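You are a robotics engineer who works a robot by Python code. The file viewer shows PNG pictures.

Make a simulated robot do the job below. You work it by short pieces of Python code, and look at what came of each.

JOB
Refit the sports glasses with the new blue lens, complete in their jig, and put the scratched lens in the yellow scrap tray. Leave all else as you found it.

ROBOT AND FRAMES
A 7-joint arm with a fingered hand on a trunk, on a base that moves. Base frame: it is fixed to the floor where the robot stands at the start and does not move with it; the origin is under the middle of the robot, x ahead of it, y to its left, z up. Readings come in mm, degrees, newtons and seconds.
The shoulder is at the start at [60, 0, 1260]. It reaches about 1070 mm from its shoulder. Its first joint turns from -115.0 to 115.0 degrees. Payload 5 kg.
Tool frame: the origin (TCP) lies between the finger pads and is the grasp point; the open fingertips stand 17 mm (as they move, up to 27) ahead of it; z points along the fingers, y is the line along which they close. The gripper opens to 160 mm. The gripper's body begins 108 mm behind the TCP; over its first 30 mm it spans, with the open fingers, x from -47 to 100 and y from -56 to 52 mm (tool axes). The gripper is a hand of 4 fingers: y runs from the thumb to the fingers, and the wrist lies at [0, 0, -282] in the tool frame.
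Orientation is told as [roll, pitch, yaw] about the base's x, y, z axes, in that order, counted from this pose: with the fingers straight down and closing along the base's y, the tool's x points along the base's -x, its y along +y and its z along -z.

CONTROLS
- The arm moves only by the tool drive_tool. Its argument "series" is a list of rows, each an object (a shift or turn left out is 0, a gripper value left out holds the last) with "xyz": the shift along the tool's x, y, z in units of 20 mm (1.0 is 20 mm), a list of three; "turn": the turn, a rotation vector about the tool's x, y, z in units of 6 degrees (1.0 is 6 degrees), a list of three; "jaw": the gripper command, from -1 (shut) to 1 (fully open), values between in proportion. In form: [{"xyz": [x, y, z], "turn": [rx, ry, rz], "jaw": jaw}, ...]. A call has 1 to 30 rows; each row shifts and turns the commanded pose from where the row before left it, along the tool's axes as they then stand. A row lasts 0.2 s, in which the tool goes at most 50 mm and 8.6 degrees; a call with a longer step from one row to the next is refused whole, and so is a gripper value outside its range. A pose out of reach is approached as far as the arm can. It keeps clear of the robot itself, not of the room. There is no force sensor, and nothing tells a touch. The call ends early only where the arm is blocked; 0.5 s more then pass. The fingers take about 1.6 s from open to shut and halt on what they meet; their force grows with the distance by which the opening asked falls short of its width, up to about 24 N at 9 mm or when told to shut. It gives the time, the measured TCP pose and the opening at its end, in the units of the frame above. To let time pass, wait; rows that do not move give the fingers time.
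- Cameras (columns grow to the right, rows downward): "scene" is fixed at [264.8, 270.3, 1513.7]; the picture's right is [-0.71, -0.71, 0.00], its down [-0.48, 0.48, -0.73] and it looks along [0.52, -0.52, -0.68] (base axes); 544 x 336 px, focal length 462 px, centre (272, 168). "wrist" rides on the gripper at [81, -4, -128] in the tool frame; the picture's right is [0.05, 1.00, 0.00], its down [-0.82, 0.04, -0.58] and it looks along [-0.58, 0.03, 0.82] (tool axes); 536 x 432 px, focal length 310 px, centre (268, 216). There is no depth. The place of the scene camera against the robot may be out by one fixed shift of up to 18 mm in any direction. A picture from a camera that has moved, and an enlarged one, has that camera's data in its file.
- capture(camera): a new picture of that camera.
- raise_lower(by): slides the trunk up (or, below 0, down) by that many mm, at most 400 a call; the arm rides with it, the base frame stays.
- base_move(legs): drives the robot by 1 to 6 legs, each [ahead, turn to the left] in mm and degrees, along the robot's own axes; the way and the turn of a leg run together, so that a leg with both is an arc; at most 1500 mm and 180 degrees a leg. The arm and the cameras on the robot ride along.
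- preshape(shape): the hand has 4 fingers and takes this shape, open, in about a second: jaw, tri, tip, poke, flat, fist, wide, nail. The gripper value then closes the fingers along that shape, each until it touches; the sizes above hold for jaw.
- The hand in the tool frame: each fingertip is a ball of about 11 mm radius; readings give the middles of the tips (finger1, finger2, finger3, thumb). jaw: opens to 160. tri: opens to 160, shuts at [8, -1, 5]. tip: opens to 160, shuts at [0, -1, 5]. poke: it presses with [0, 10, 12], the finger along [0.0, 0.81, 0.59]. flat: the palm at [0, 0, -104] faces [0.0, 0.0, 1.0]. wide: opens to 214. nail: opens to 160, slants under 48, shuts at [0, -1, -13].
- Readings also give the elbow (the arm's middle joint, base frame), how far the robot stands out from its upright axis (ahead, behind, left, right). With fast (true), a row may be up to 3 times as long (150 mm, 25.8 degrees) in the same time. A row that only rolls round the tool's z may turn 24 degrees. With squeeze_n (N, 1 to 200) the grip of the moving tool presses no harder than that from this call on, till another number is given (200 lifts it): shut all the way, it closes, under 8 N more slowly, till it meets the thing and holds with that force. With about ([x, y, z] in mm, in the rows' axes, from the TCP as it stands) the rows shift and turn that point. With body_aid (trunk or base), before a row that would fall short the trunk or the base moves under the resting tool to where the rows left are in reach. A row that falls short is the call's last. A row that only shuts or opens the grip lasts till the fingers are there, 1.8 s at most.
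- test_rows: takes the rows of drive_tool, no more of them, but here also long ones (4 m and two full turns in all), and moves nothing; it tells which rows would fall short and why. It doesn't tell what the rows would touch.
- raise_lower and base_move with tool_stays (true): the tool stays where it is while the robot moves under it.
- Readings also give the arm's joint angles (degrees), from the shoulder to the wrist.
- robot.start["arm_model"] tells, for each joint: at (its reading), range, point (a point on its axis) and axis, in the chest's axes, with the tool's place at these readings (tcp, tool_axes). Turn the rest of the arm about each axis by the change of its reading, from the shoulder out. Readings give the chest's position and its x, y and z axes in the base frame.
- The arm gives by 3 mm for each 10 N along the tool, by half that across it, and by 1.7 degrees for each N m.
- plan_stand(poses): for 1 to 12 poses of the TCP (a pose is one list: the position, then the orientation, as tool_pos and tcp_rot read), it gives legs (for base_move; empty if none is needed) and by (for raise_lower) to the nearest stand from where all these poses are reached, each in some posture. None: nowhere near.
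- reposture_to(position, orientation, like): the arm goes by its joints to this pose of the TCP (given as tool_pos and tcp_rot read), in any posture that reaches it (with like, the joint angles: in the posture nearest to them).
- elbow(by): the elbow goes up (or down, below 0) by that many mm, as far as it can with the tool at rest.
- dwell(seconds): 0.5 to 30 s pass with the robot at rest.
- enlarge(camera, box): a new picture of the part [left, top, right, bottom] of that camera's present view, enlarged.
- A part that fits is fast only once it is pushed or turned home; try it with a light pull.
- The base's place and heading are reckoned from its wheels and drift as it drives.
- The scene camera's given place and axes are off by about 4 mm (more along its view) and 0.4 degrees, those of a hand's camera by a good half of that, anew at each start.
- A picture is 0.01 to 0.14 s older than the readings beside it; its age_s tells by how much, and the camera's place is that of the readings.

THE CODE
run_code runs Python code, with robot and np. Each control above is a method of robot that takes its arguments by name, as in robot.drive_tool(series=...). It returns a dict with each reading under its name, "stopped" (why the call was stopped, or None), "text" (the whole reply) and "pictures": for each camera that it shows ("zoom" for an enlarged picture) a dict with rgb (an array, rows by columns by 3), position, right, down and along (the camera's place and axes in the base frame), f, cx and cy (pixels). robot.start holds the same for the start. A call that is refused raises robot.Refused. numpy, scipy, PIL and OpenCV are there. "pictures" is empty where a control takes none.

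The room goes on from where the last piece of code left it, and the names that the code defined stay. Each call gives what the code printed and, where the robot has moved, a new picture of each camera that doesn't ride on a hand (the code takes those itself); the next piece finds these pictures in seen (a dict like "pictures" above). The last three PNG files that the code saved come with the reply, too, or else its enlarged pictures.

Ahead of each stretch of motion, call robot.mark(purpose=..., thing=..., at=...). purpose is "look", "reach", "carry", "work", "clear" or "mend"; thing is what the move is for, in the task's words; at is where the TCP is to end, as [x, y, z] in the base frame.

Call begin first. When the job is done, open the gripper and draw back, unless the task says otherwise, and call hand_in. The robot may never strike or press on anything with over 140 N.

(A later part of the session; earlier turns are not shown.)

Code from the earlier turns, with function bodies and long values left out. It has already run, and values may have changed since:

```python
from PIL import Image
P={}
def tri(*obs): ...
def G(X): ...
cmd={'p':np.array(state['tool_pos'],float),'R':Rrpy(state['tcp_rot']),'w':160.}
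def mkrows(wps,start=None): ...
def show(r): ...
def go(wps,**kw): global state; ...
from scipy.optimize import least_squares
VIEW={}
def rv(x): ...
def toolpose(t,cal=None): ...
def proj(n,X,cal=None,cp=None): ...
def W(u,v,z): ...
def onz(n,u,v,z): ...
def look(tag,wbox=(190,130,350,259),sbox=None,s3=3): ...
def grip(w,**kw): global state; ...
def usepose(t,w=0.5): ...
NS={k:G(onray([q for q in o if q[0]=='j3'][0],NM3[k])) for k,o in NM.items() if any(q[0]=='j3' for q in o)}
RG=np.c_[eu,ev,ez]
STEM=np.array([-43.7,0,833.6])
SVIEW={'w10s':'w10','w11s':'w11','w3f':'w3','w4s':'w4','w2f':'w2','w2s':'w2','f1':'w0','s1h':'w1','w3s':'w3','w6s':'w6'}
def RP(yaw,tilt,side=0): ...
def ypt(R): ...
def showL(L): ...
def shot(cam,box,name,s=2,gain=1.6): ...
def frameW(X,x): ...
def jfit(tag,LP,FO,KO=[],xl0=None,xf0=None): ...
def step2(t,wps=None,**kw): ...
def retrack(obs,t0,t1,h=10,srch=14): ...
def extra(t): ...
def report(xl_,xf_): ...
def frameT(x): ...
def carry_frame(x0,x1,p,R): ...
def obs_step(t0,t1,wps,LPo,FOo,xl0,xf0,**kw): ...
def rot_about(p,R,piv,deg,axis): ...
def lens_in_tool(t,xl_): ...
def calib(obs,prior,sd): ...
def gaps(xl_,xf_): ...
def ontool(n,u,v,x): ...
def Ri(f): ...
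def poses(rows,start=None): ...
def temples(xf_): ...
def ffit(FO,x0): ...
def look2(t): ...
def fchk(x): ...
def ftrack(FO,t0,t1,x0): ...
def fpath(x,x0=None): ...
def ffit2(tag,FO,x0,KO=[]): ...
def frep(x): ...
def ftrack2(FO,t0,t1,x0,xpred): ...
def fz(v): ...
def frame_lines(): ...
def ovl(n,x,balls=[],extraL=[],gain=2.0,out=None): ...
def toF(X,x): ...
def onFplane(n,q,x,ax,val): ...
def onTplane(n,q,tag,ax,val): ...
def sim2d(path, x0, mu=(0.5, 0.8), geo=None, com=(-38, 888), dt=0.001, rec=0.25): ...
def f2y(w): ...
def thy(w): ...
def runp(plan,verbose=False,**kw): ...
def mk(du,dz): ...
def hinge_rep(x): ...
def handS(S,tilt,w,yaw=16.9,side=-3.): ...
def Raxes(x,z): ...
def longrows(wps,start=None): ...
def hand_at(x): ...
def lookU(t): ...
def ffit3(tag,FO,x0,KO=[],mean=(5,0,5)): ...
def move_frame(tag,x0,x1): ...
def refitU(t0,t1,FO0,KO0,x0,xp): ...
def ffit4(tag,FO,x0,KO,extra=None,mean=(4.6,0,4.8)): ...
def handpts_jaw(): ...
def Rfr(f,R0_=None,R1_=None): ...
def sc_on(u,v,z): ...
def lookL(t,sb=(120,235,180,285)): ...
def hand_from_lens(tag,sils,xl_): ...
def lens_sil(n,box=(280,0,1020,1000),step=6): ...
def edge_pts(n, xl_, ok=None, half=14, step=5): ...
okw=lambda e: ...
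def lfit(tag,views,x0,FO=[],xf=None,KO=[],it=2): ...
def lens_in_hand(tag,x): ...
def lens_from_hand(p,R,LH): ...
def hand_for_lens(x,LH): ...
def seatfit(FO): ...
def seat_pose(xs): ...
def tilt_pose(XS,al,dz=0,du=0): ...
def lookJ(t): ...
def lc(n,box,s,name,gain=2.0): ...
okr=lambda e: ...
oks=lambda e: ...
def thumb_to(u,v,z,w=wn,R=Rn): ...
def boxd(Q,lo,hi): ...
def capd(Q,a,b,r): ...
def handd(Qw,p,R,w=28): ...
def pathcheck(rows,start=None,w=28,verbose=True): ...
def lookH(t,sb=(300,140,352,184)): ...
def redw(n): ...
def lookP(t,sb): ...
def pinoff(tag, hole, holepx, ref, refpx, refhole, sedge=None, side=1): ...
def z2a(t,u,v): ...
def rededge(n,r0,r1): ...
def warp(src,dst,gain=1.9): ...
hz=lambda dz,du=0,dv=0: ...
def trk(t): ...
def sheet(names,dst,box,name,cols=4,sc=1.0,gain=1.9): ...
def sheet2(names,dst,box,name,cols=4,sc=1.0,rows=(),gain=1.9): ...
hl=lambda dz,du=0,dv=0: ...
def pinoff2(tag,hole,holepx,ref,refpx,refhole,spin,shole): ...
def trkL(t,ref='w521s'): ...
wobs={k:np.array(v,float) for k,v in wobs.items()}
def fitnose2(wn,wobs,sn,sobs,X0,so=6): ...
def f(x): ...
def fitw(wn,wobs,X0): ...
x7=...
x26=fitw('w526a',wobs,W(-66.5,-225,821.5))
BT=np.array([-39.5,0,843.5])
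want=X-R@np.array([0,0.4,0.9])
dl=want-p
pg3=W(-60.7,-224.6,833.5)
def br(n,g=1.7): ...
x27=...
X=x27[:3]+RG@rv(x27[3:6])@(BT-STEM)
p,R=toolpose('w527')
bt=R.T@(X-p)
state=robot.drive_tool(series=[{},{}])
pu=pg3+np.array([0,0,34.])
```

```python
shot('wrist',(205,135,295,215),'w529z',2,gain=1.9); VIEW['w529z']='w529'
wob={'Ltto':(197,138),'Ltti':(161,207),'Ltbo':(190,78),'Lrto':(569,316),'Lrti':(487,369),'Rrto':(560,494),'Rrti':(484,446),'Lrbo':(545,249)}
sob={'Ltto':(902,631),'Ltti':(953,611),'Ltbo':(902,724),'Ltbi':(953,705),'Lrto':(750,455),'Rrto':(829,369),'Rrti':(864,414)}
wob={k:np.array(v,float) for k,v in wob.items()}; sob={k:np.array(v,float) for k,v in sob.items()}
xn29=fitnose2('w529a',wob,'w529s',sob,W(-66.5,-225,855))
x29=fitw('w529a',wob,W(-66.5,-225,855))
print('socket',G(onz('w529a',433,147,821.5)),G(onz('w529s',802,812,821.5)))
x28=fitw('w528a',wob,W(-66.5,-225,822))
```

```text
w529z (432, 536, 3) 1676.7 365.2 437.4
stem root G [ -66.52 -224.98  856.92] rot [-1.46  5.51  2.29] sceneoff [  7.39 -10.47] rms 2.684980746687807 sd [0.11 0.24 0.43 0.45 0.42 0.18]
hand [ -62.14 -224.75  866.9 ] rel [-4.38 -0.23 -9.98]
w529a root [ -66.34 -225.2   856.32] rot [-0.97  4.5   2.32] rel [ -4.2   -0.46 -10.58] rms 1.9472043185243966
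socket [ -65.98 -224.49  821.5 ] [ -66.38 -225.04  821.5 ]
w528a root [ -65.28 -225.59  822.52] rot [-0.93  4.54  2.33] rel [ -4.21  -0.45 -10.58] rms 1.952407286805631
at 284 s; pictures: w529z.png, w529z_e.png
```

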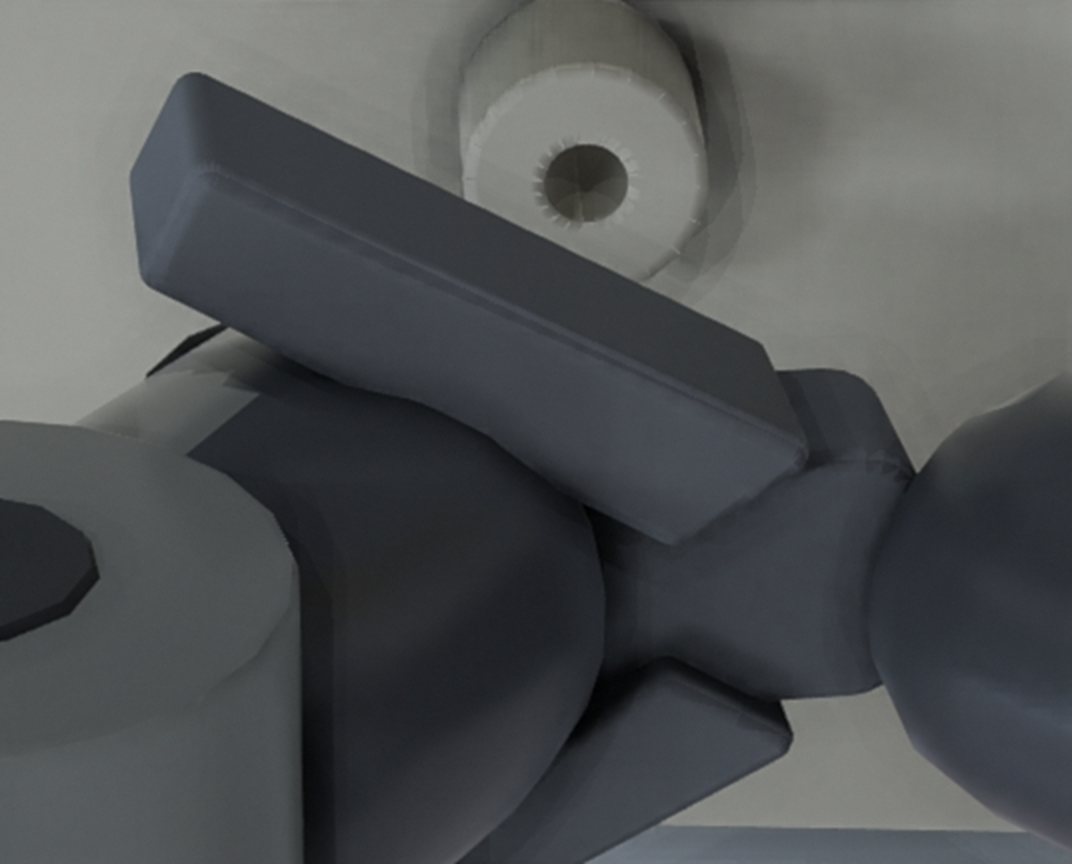

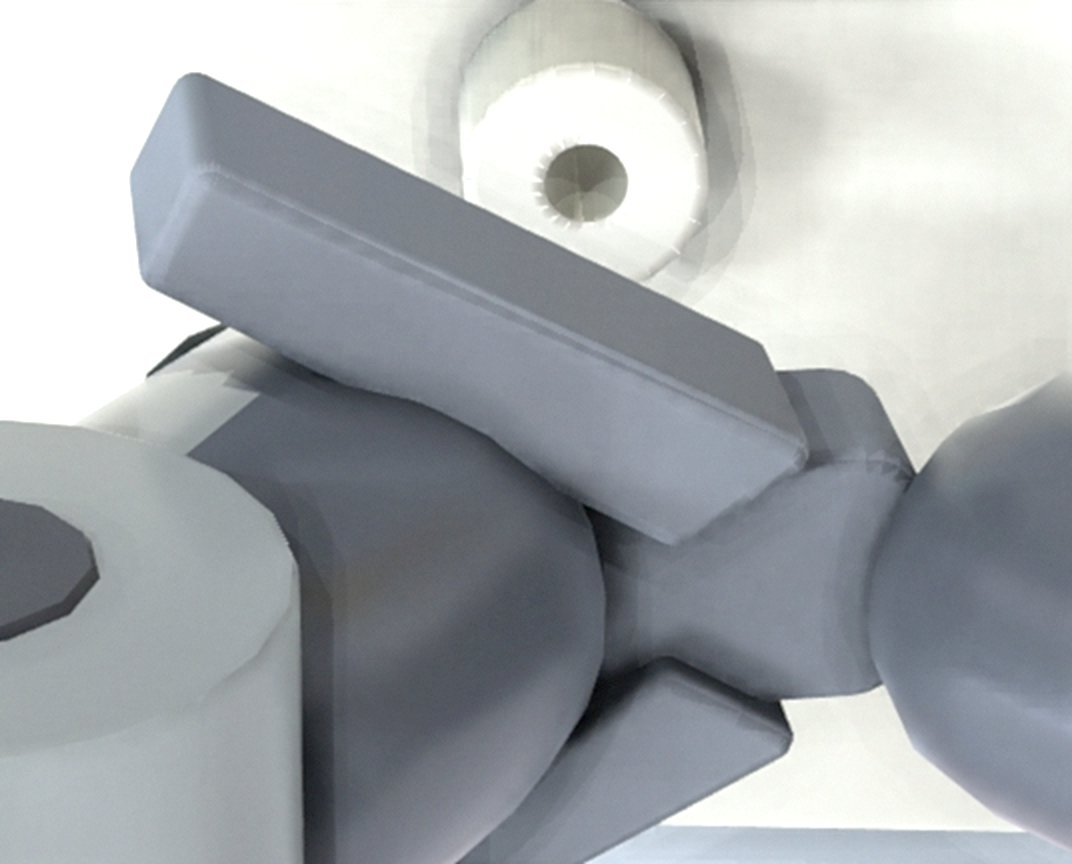

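```python
xs=seatfit([('nb','w526j',726,590),('nb','w525s',1293,594)]+[('pl','w516j',381,549)]); HN=G(onz('w525s',1293,594,834.2)); print(HN,G(onz('w526j',726,590,834.2)))
p,R=toolpose('w529'); rot_in=np.array([-1.15,5.0,2.3]); NH=(R.T@(x29[:3]-p),R.T@RG@rv(rot_in))
def hand_for_nose(root,rot): Rr=RG@rv(rot)@NH[1].T; return W(*root)-Rr@NH[0],Rr
pN,RN=hand_for_nose([HN[0]-0.05,HN[1],833.6],[-0.2,0.8,-0.05]); print(G(pN),ypt(RN))
homeN=G(pN)+np.array([0.7,0.2,0.6]); hn=lambda dz,du=0,dv=0: W(*(homeN+[du,dv,dz]))
wps=[(W(-60,-222,915),None,None,24),(W(-57,-205,992),RP(1.3,6,0),None,42),(W(-50,-150,1036),RP(0.5,7,0),None,42),(W(-43,-60,1042),RP(0,8,0),None,45),(W(-40,-8,1015),RN,None,35),(hn(85),None,None,42),(hn(52),None,None,20),(hn(34),None,None,10)]
rows,end=mkrows(wps); pathcheck(rows,w=15); print(robot.test_rows(series=rows)['text'][:40]); print({k:round(v-6.5,1) for k,v in handd(temples(xs),hn(0),RN,15).items()})
```

```text
seat [-0.16  0.25  0.24] [-0.6  0.9 -0.3 -0.6  1.2  0.2]
[-44.38   0.41 834.2 ] [-44.27   0.18 834.2 ]
[-41.01   0.54 844.47] [-0.3  9.3  0.8]
18 rows; clearance to temples {'body': (26.5, 17), 'wrist': (49.6, 17), 'cam': (17.7, 17), 'thumb': (36.5, 8), 'f2': (34.1, 7), 'spare': (31.4, 17)}
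every row is in reach
fingertips at the 
{'body': 25.7, 'wrist': 36.8, 'cam': 12.8, 'thumb': 64.2, 'f2': 60.5, 'spare': 31.2}
at 284 s; pictures: scene
```

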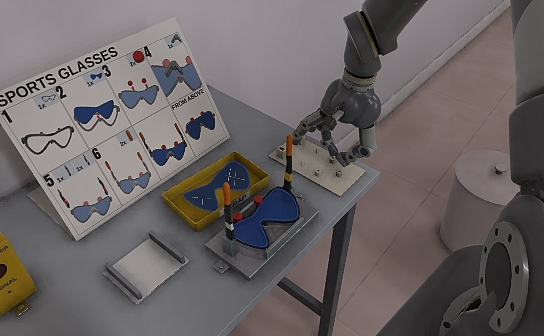

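```python
robot.mark(purpose='carry',thing='nose piece',at=[float(a) for a in hn(0)])
go(wps)
def lookN(t):
    look(t,wbox=(190,130,350,259)); usepose(t)
    shot('wrist',(205,135,295,215),t+'z',2,gain=1.9); VIEW[t+'z']=t
    shot('scene',(244,190,288,234),t+'s',3,gain=1.9); SVIEW[t+'s']=t
    br(t+'a')
    for n in (t+'z_e.png',t+'s_e.png'): Image.open(n).copy().save(n)
lookN('w530')
```

```text
t 288.5 stopped None pos [ 693.3 -144.7  878.4] rot [9.2, 1.0, -85.5] w 15.0 | err [-0.21, 1.0, -0.67] [0.17, 0.08, -0.18]
  tips [[30.3, 95.4, 4.0], [0.3, 15.9, 6.1], [-29.7, 95.3, 5.1], [-0.8, -18.4, 4.3]] 
  q [31.7, 43.0, 12.7, 120.8, -23.5, 11.4, -10.1] chest [173.4, -0.4, 1259.5]
w530a (432, 536, 3) 1039.8 261.3 288.0
w530z (432, 536, 3) 1676.7 365.2 437.4
w530s (336, 544, 3) 3524.8 317.8 -168.0
at 288 s; pictures: scene, w530a_c.png, w530z_e.png, w530s_e.png
```

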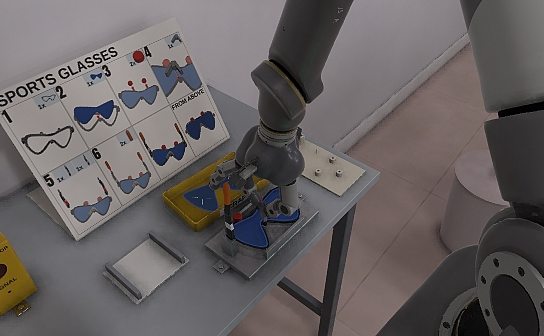

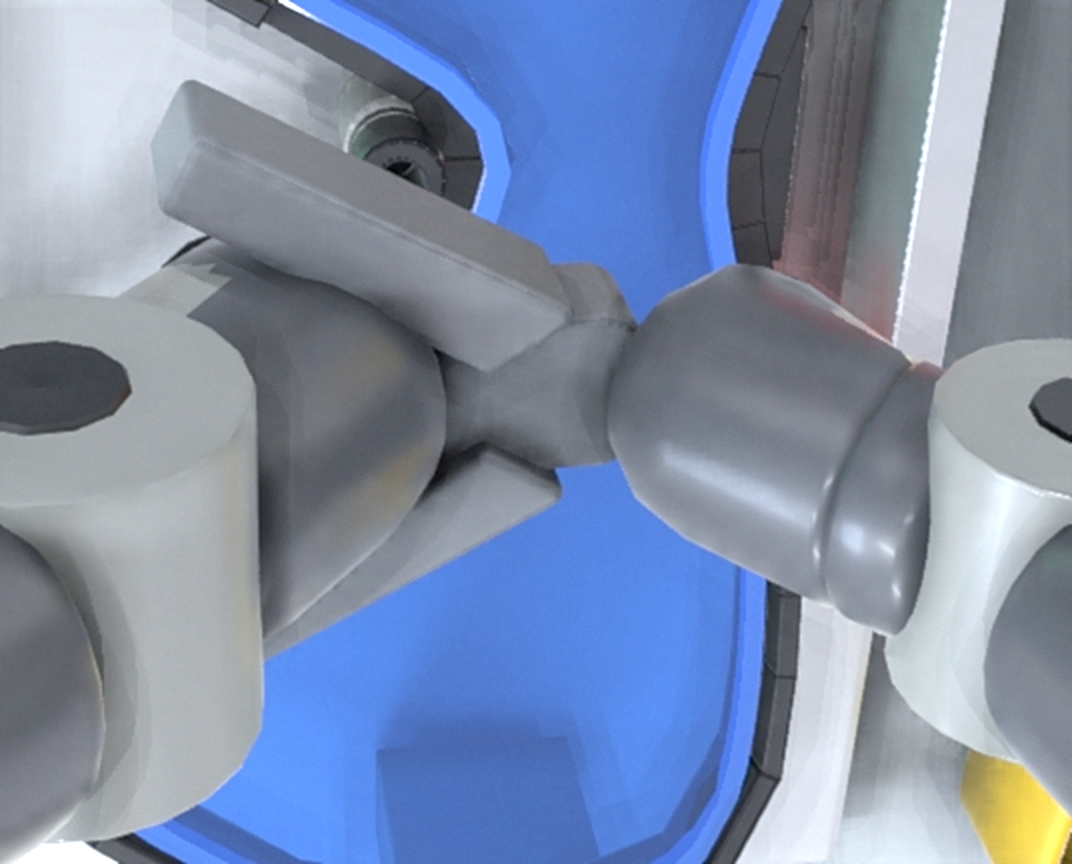

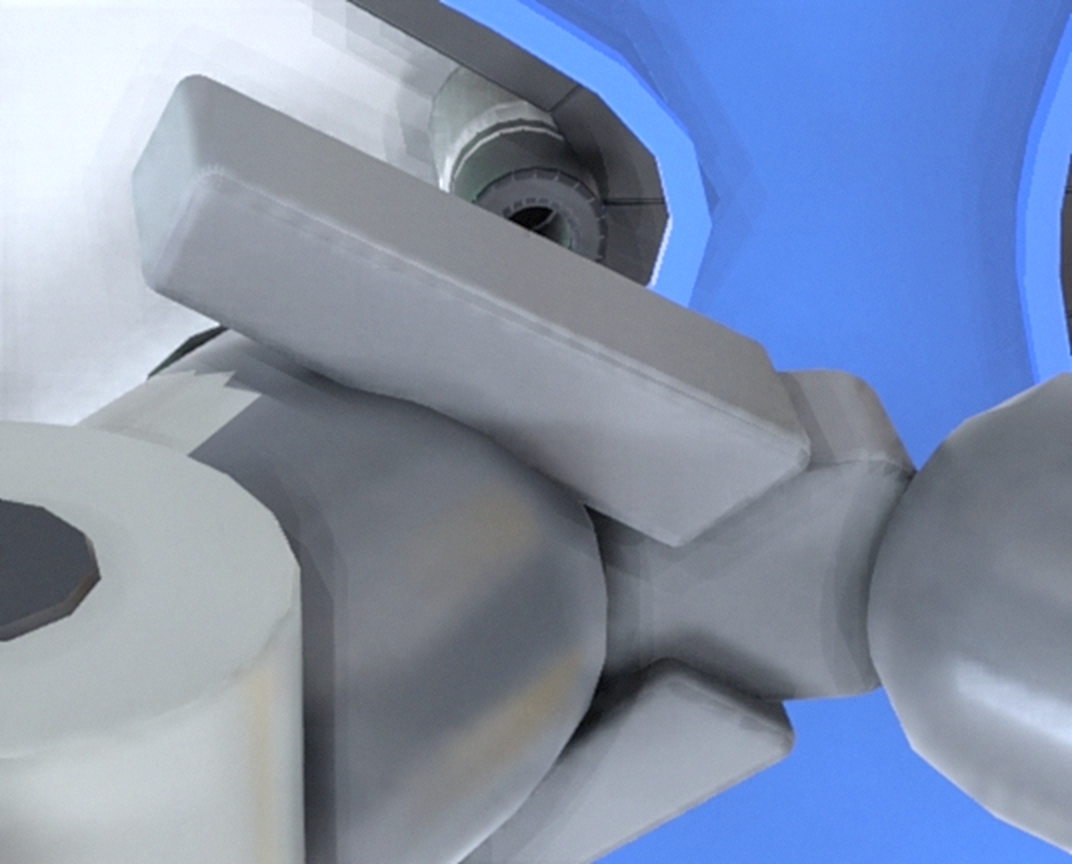

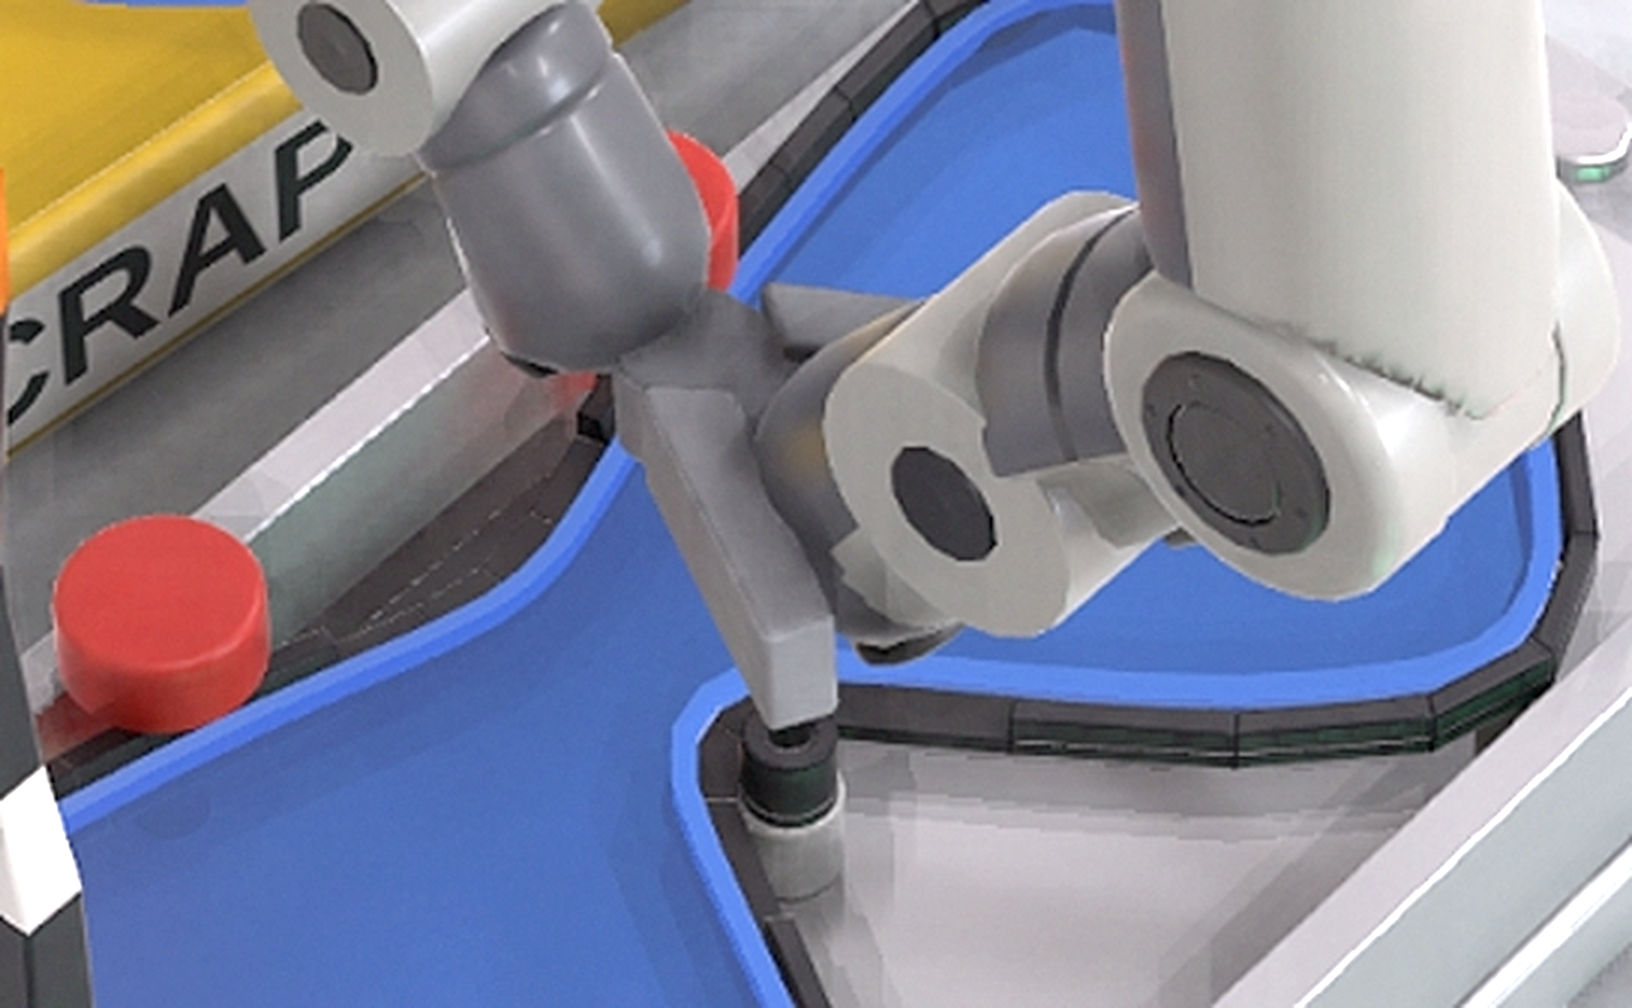

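View /workdir/runs/start0/w530s.png

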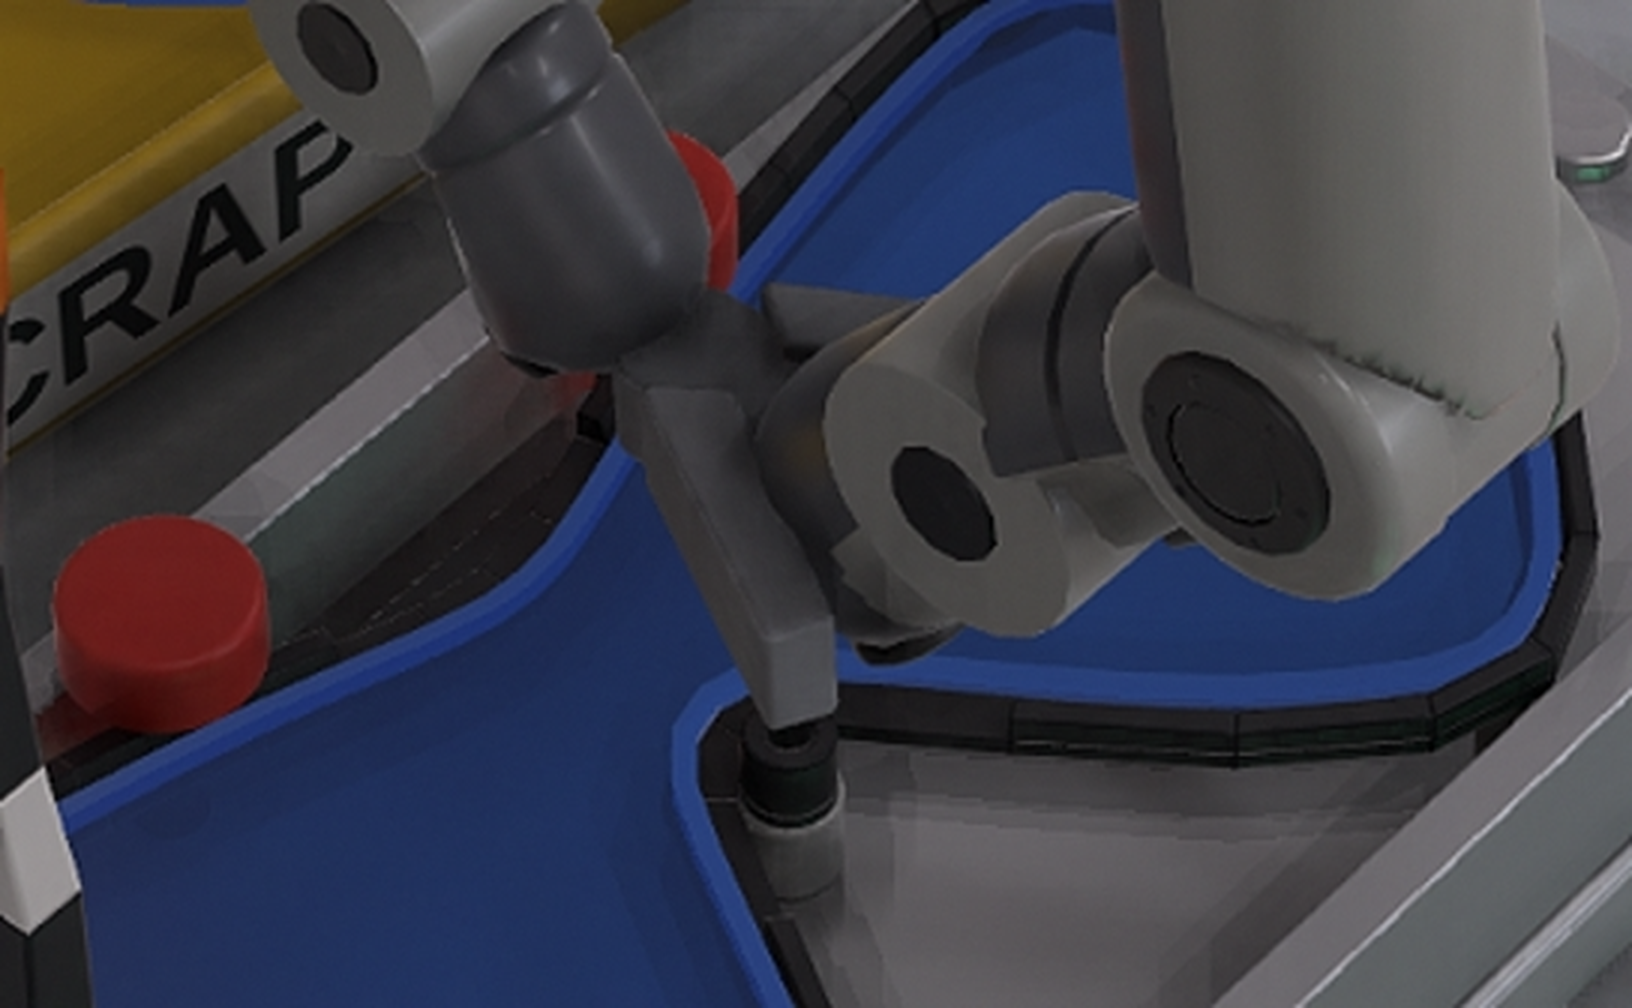

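View /workdir/runs/start0/w530a.png

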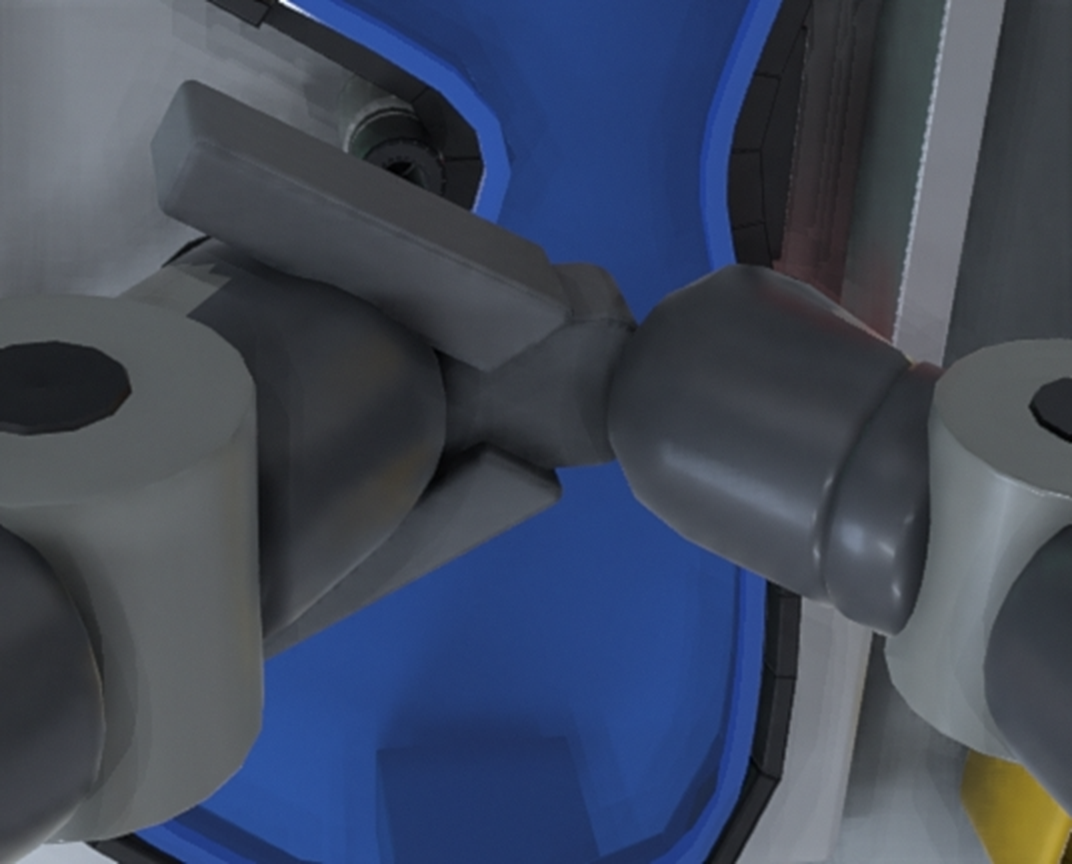

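View /workdir/runs/start0/w530z.png

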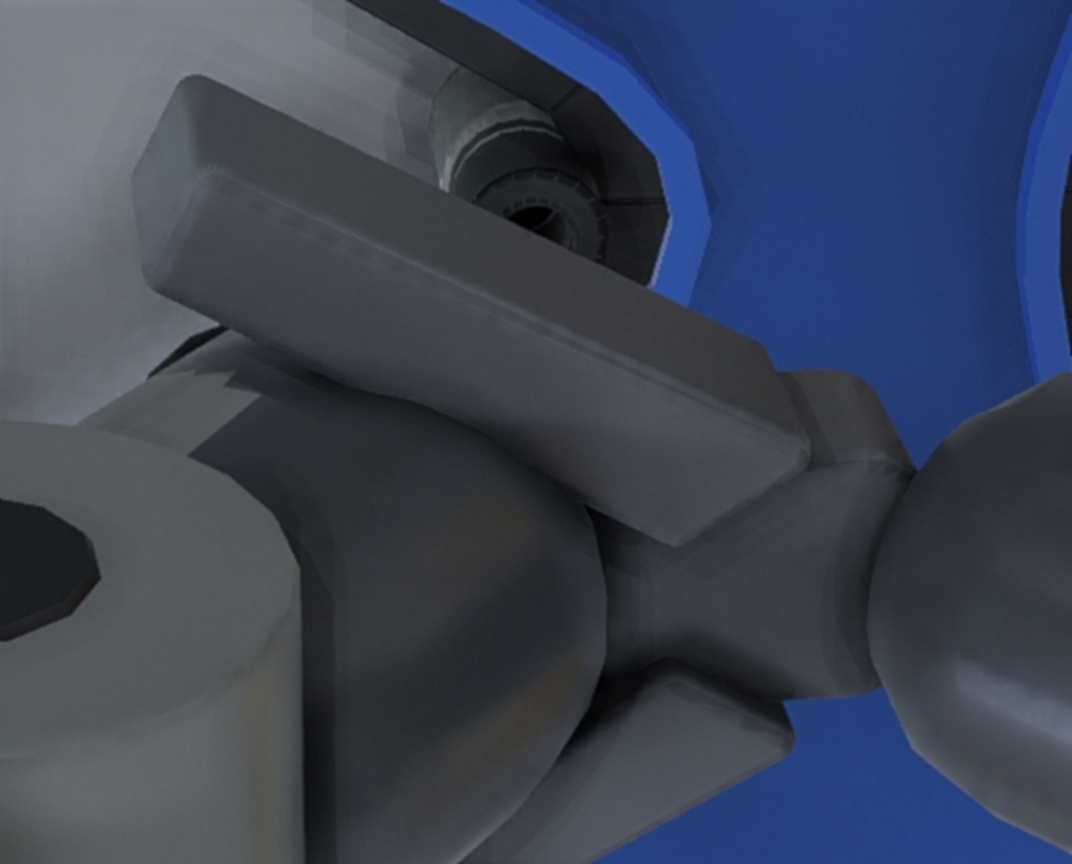

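```python
import inspect
wob2={k:v+np.array([1,2]) for k,v in wob.items()}
sob=dict(Ltto=np.array([768,640.]),Ltti=np.array([830,621.]),Ltbo=np.array([773,730.]),Ltbi=np.array([835,710.]),Lrto=np.array([650,391.]),Rrto=np.array([763,284.]))
X0=W(-44.4,0.4,867.6)
x=fitnose2('w530a',wob2,'w530s',sob,X0)
xw=fitw('w530a',wob2,X0)
print('hole wrist',G(onz('w530z',538,232,834.2)),'scene',G(onz('w530s',789,731,834.2)))
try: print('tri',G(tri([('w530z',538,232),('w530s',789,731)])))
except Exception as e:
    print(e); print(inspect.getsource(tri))
print(G(np.array(state['tool_pos'])),state['tcp_rot'],G(cmd['p']))
```

```text
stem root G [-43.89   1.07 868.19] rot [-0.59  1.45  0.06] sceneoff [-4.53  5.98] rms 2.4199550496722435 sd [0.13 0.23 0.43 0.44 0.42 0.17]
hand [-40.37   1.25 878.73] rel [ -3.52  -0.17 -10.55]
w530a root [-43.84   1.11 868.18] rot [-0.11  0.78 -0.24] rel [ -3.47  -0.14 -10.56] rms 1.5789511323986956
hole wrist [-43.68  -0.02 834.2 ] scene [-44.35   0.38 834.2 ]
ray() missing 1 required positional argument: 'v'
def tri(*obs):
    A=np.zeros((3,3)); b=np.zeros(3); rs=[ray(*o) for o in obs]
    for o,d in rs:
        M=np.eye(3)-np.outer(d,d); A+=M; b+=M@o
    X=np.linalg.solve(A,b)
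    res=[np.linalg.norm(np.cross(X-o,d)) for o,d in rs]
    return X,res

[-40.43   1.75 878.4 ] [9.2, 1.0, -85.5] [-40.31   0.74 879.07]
at 288 s; pictures: none, as the robot has not moved
```

```python
for z in (867.2,867.7,868.2):
    def f(x): 
        P=W(x[0],x[1],z)
        return np.concatenate([proj('w530s',P+RG@rv([-0.3,1.0,x[2]])@(NS[k]-STEM))-q for k,q in sob.items()])
    s=least_squares(f,[-44,0,0]); print(z,s.x,np.sqrt(np.mean(s.fun**2)))
for z in (833.7,834.2,834.7):
    print(z,G(onz('w530z',538,232,z)),G(onz('w530s',789,731,z)))
X,res=tri(('w530z',538,232),('w530s',789,731)); print(G(X),res)
```

```text
867.2 [-43.2    1.32   0.85] 2.4874938945343326
867.7 [-43.49   1.66   0.85] 2.5215287821578083
868.2 [-43.79   1.99   0.85] 2.5589376712647542
833.7 [-43.62  -0.24 833.7 ] [-44.07   0.05 833.7 ]
834.2 [-43.68  -0.02 834.2 ] [-44.35   0.38 834.2 ]
834.7 [-43.74   0.2  834.7 ] [-44.64   0.71 834.7 ]
[-43.49  -0.66 832.67] [np.float64(0.037525329309076816), np.float64(0.03752532930922984)]
at 288 s; pictures: none, as the robot has not moved
```

```python
homeN=homeN+np.array([-0.2,-1.0,0])
robot.mark(purpose='carry',thing='nose piece',at=[float(v) for v in hn(0)])
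r=go([(hn(16),RN,None,9),(hn(9.5),RN,None,3.5)])
lookN('w531')
```

```text
t 289.7 stopped None pos [ 692.6 -145.8  854.5] rot [9.0, 1.1, -85.4] w 15.0 | err [-0.8, 0.91, -0.07] [0.26, 0.29, -0.07]
  tips [[30.3, 95.4, 4.0], [0.3, 15.9, 6.1], [-29.7, 95.3, 5.1], [-0.8, -18.4, 4.3]] 
  q [30.3, 46.3, 10.8, 119.7, -23.2, 8.5, -9.0] chest [173.8, -0.5, 1259.5]
w531a (432, 536, 3) 1039.8 261.3 288.0
w531z (432, 536, 3) 1676.7 365.2 437.4
w531s (336, 544, 3) 3524.8 317.8 -168.0
at 290 s; pictures: scene, w531a_c.png, w531z_e.png, w531s_e.png
```

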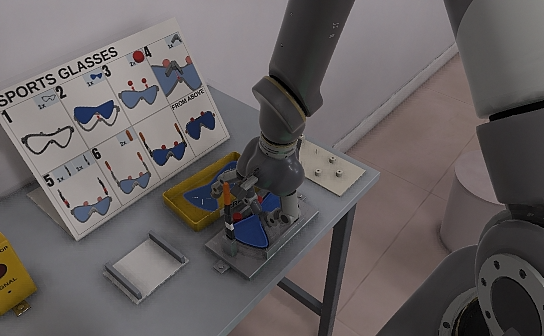

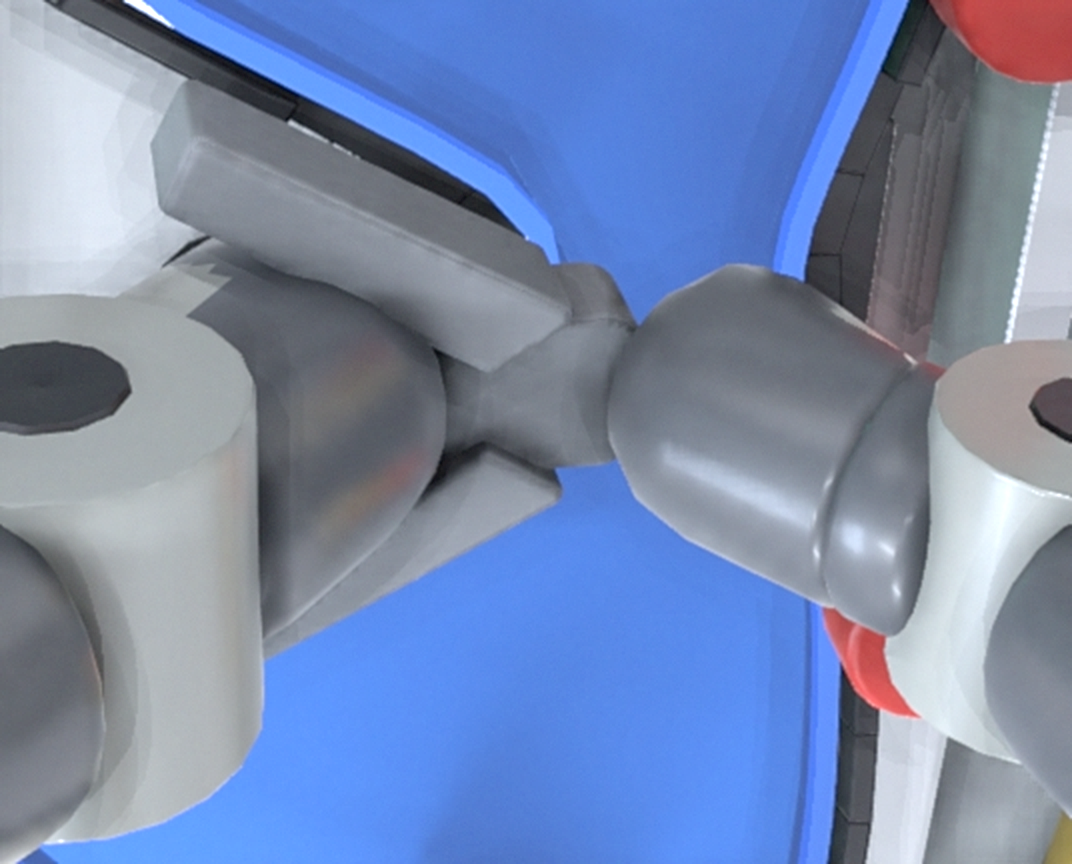

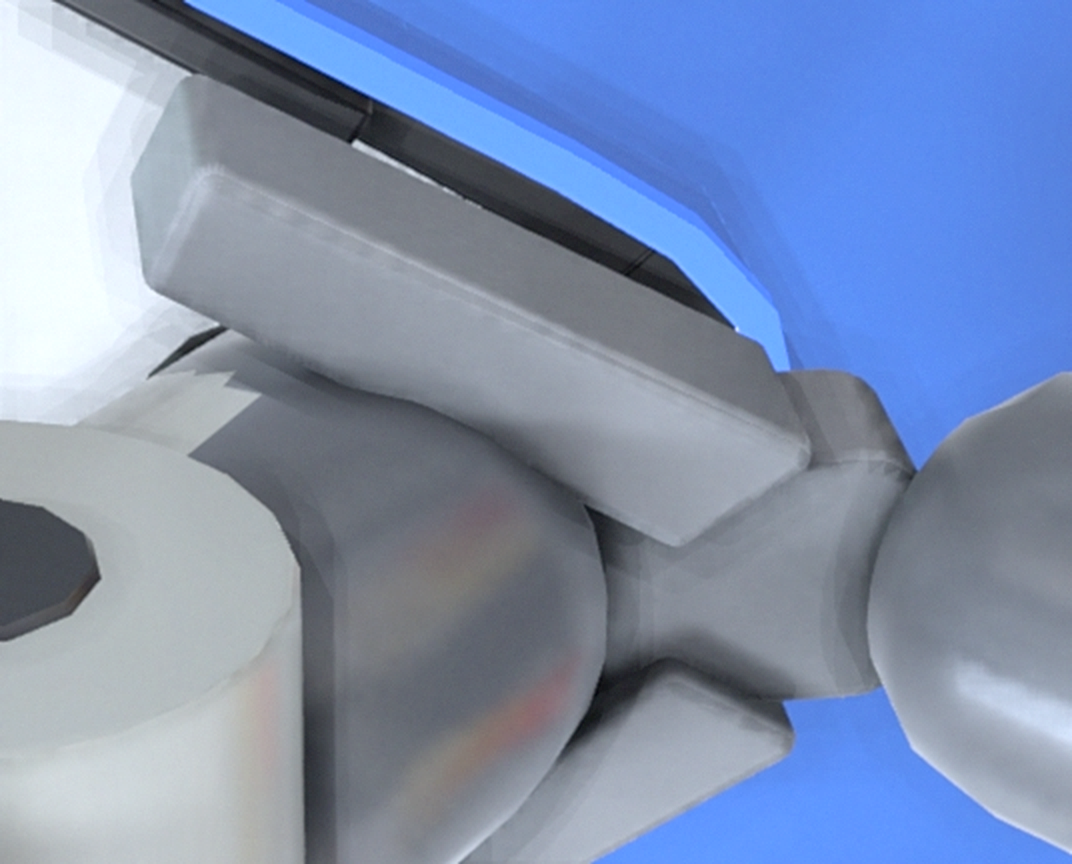

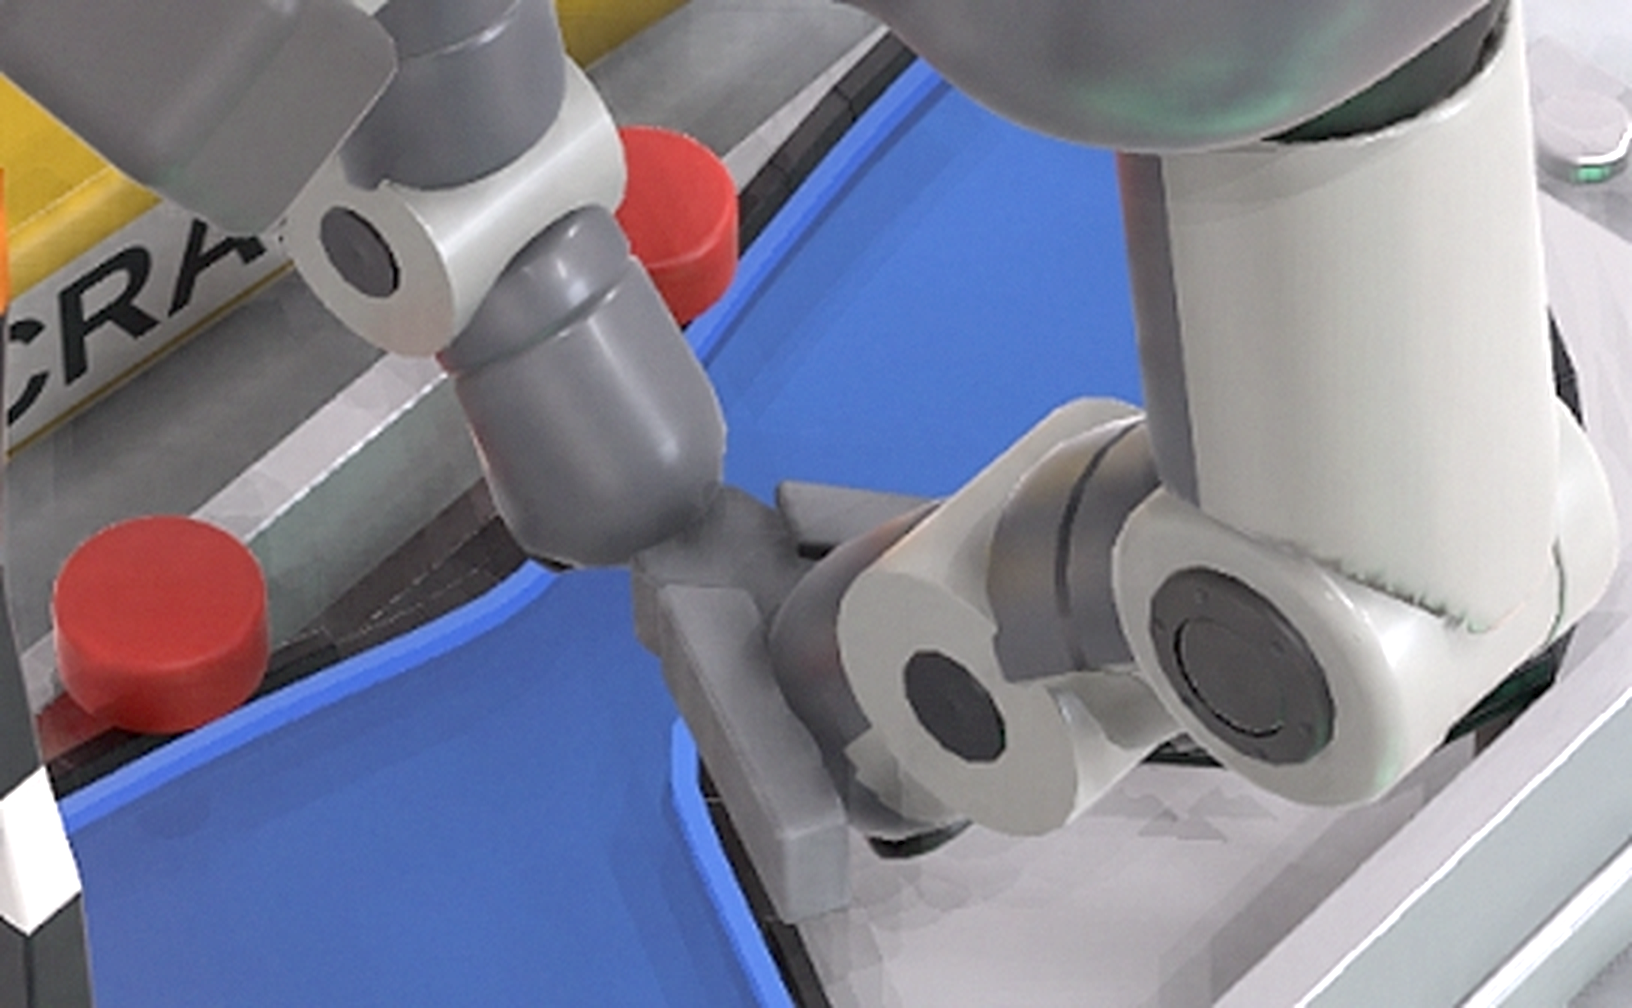

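```python
sob1=dict(Ltto=np.array([781,836.]),Ltti=np.array([843,816.]),Ltbo=np.array([785,924.]),Ltbi=np.array([847,903.]),Lrto=np.array([662,590.]),Rrto=np.array([778,484.]))
x=fitnose2('w531a',wob2,'w531s',sob1,W(-44.4,0.4,843))
for z in (842.4,842.9,843.4):
    def f(x): 
        P=W(x[0],x[1],z)
        return np.concatenate([proj('w531s',P+RG@rv([-0.3,1.0,x[2]])@(NS[k]-STEM))-q for k,q in sob1.items()])
    s=least_squares(f,[-44,0,0]); print(z,s.x,np.sqrt(np.mean(s.fun**2)))
# frame features in both wrist looks
for a,b,z in (((592,88),(652,252),831.0),((657,158),(738,329),831.0),((552,110),(627,274),829.0)):
    print(G(onz('w530z',*a,z)),G(onz('w531z',*b,z)))
for n in ('w530z','w531z'): print(G(toolpose(VIEW[n])[0]))
```

```text
stem root G [-44.49   0.21 844.16] rot [-0.24  1.87  0.  ] sceneoff [-5.28  9.22] rms 2.4247954663742846 sd [0.13 0.24 0.44 0.45 0.43 0.18]
hand [-40.87   0.23 854.53] rel [ -3.62  -0.02 -10.38]
842.4 [-43.38   0.17   0.91] 2.714621263168405
842.9 [-43.67   0.49   0.91] 2.7618593856928983
843.4 [-43.95   0.82   0.91] 2.811501580038238
[-40.31   7.13 831.  ] [-40.98   7.03 831.  ]
[-36.51   2.86 831.  ] [-36.43   2.65 831.  ]
[-42.31   5.09 829.  ] [-41.92   4.96 829.  ]
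[-40.37   1.25 878.73]
[-40.87   0.23 854.53]
at 290 s; pictures: none, as the robot has not moved
```

```python
for n in ('j1','j2','j3','j4'): print(n,P[n]['f'],P[n]['rgb'].shape)
sheet2(['j3','w530s','j1','w531s'],'w531s',(450,450,1150,1008),'cmpN',cols=2,sc=1.1)
```

```text
j1 1938.6 (336, 544, 3)
j2 2067.9 (336, 544, 3)
j3 2769.5 (336, 544, 3)
j4 2769.5 (336, 544, 3)
at 290 s; pictures: cmpN.png
```

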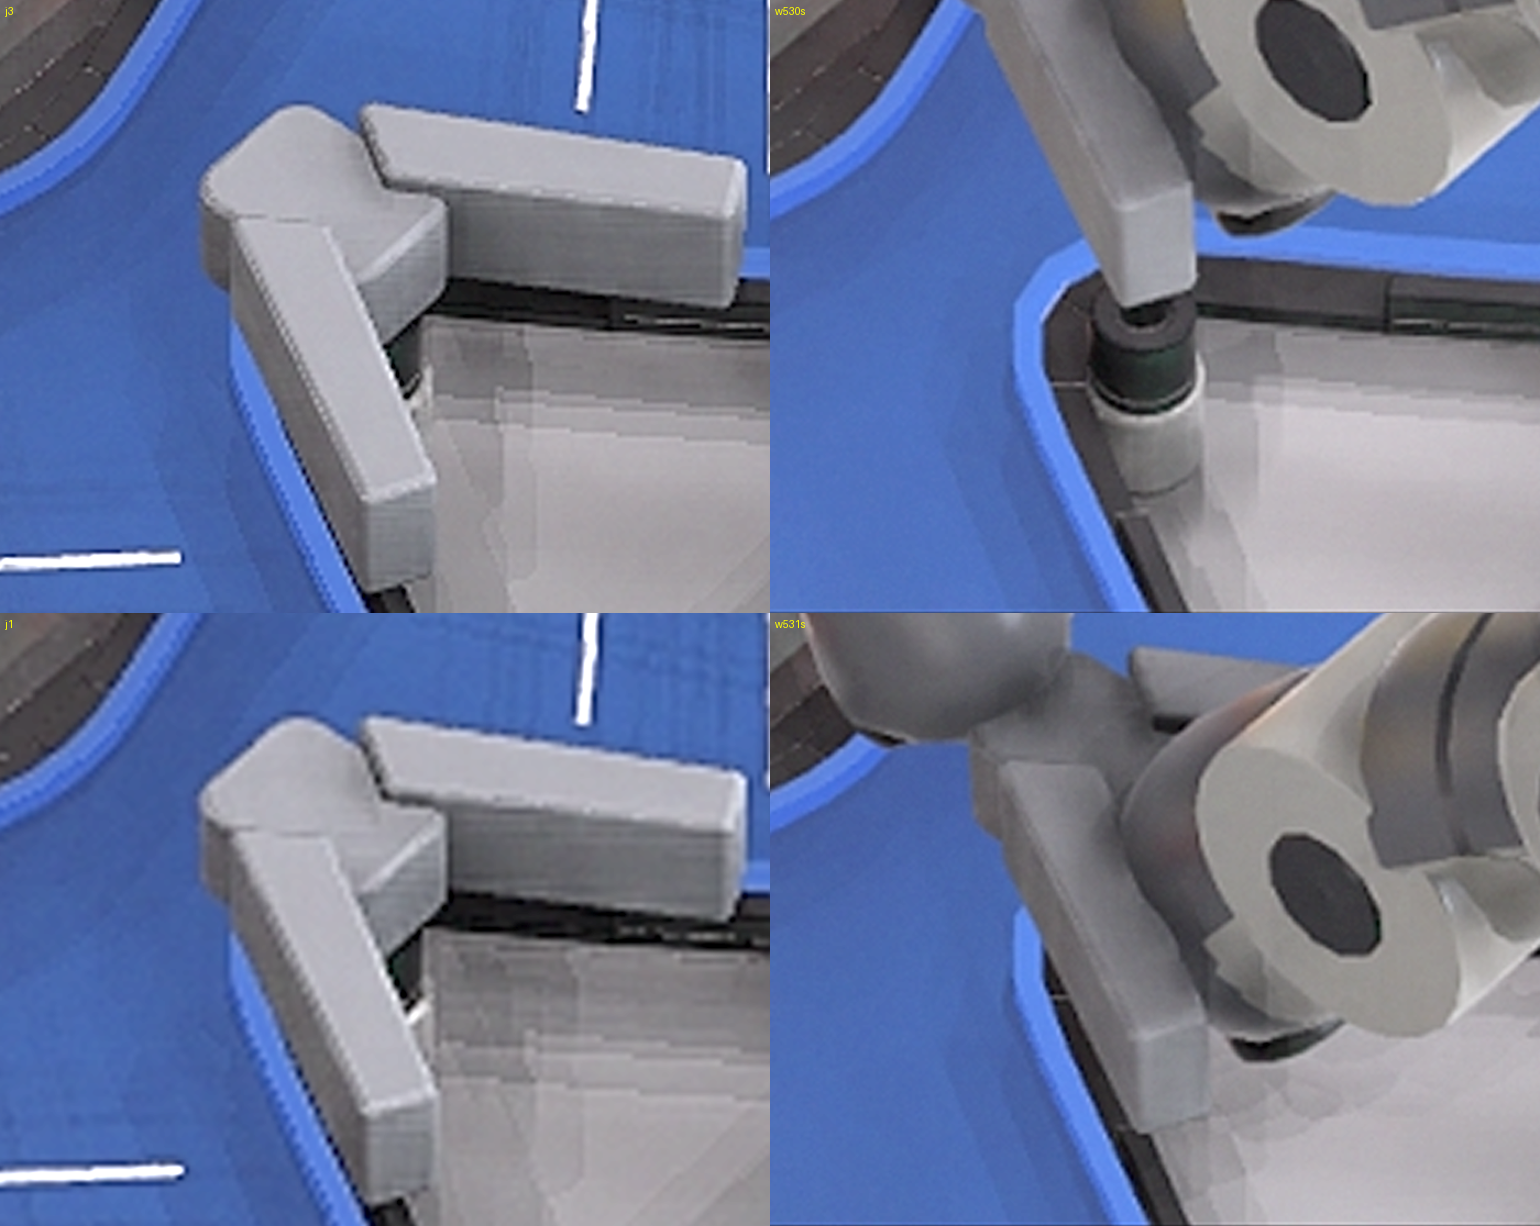

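```python
homeN=homeN+np.array([0.1,-0.45,0])
r=go([(hn(7.5),RN,None,2),(hn(2.0),RN,None,1.4)])
lookN('w532')
```

```text
t 291.1 stopped None pos [ 692.4 -145.8  847.2] rot [9.2, 0.9, -85.4] w 14.8 | err [-1.14, 1.35, 0.13] [0.07, 0.07, -0.08]
  tips [[30.3, 95.4, 4.0], [0.3, 15.9, 6.1], [-29.7, 95.3, 5.1], [-0.5, -17.9, 2.6]] 
  q [29.9, 47.4, 10.3, 119.2, -23.1, 7.7, -8.8] chest [173.8, -0.5, 1259.5]
w532a (432, 536, 3) 1039.8 261.3 288.0
w532z (432, 536, 3) 1676.7 365.2 437.4
w532s (336, 544, 3) 3524.8 317.8 -168.0
at 291 s; pictures: scene, w532a_c.png, w532z_e.png, w532s_e.png
```

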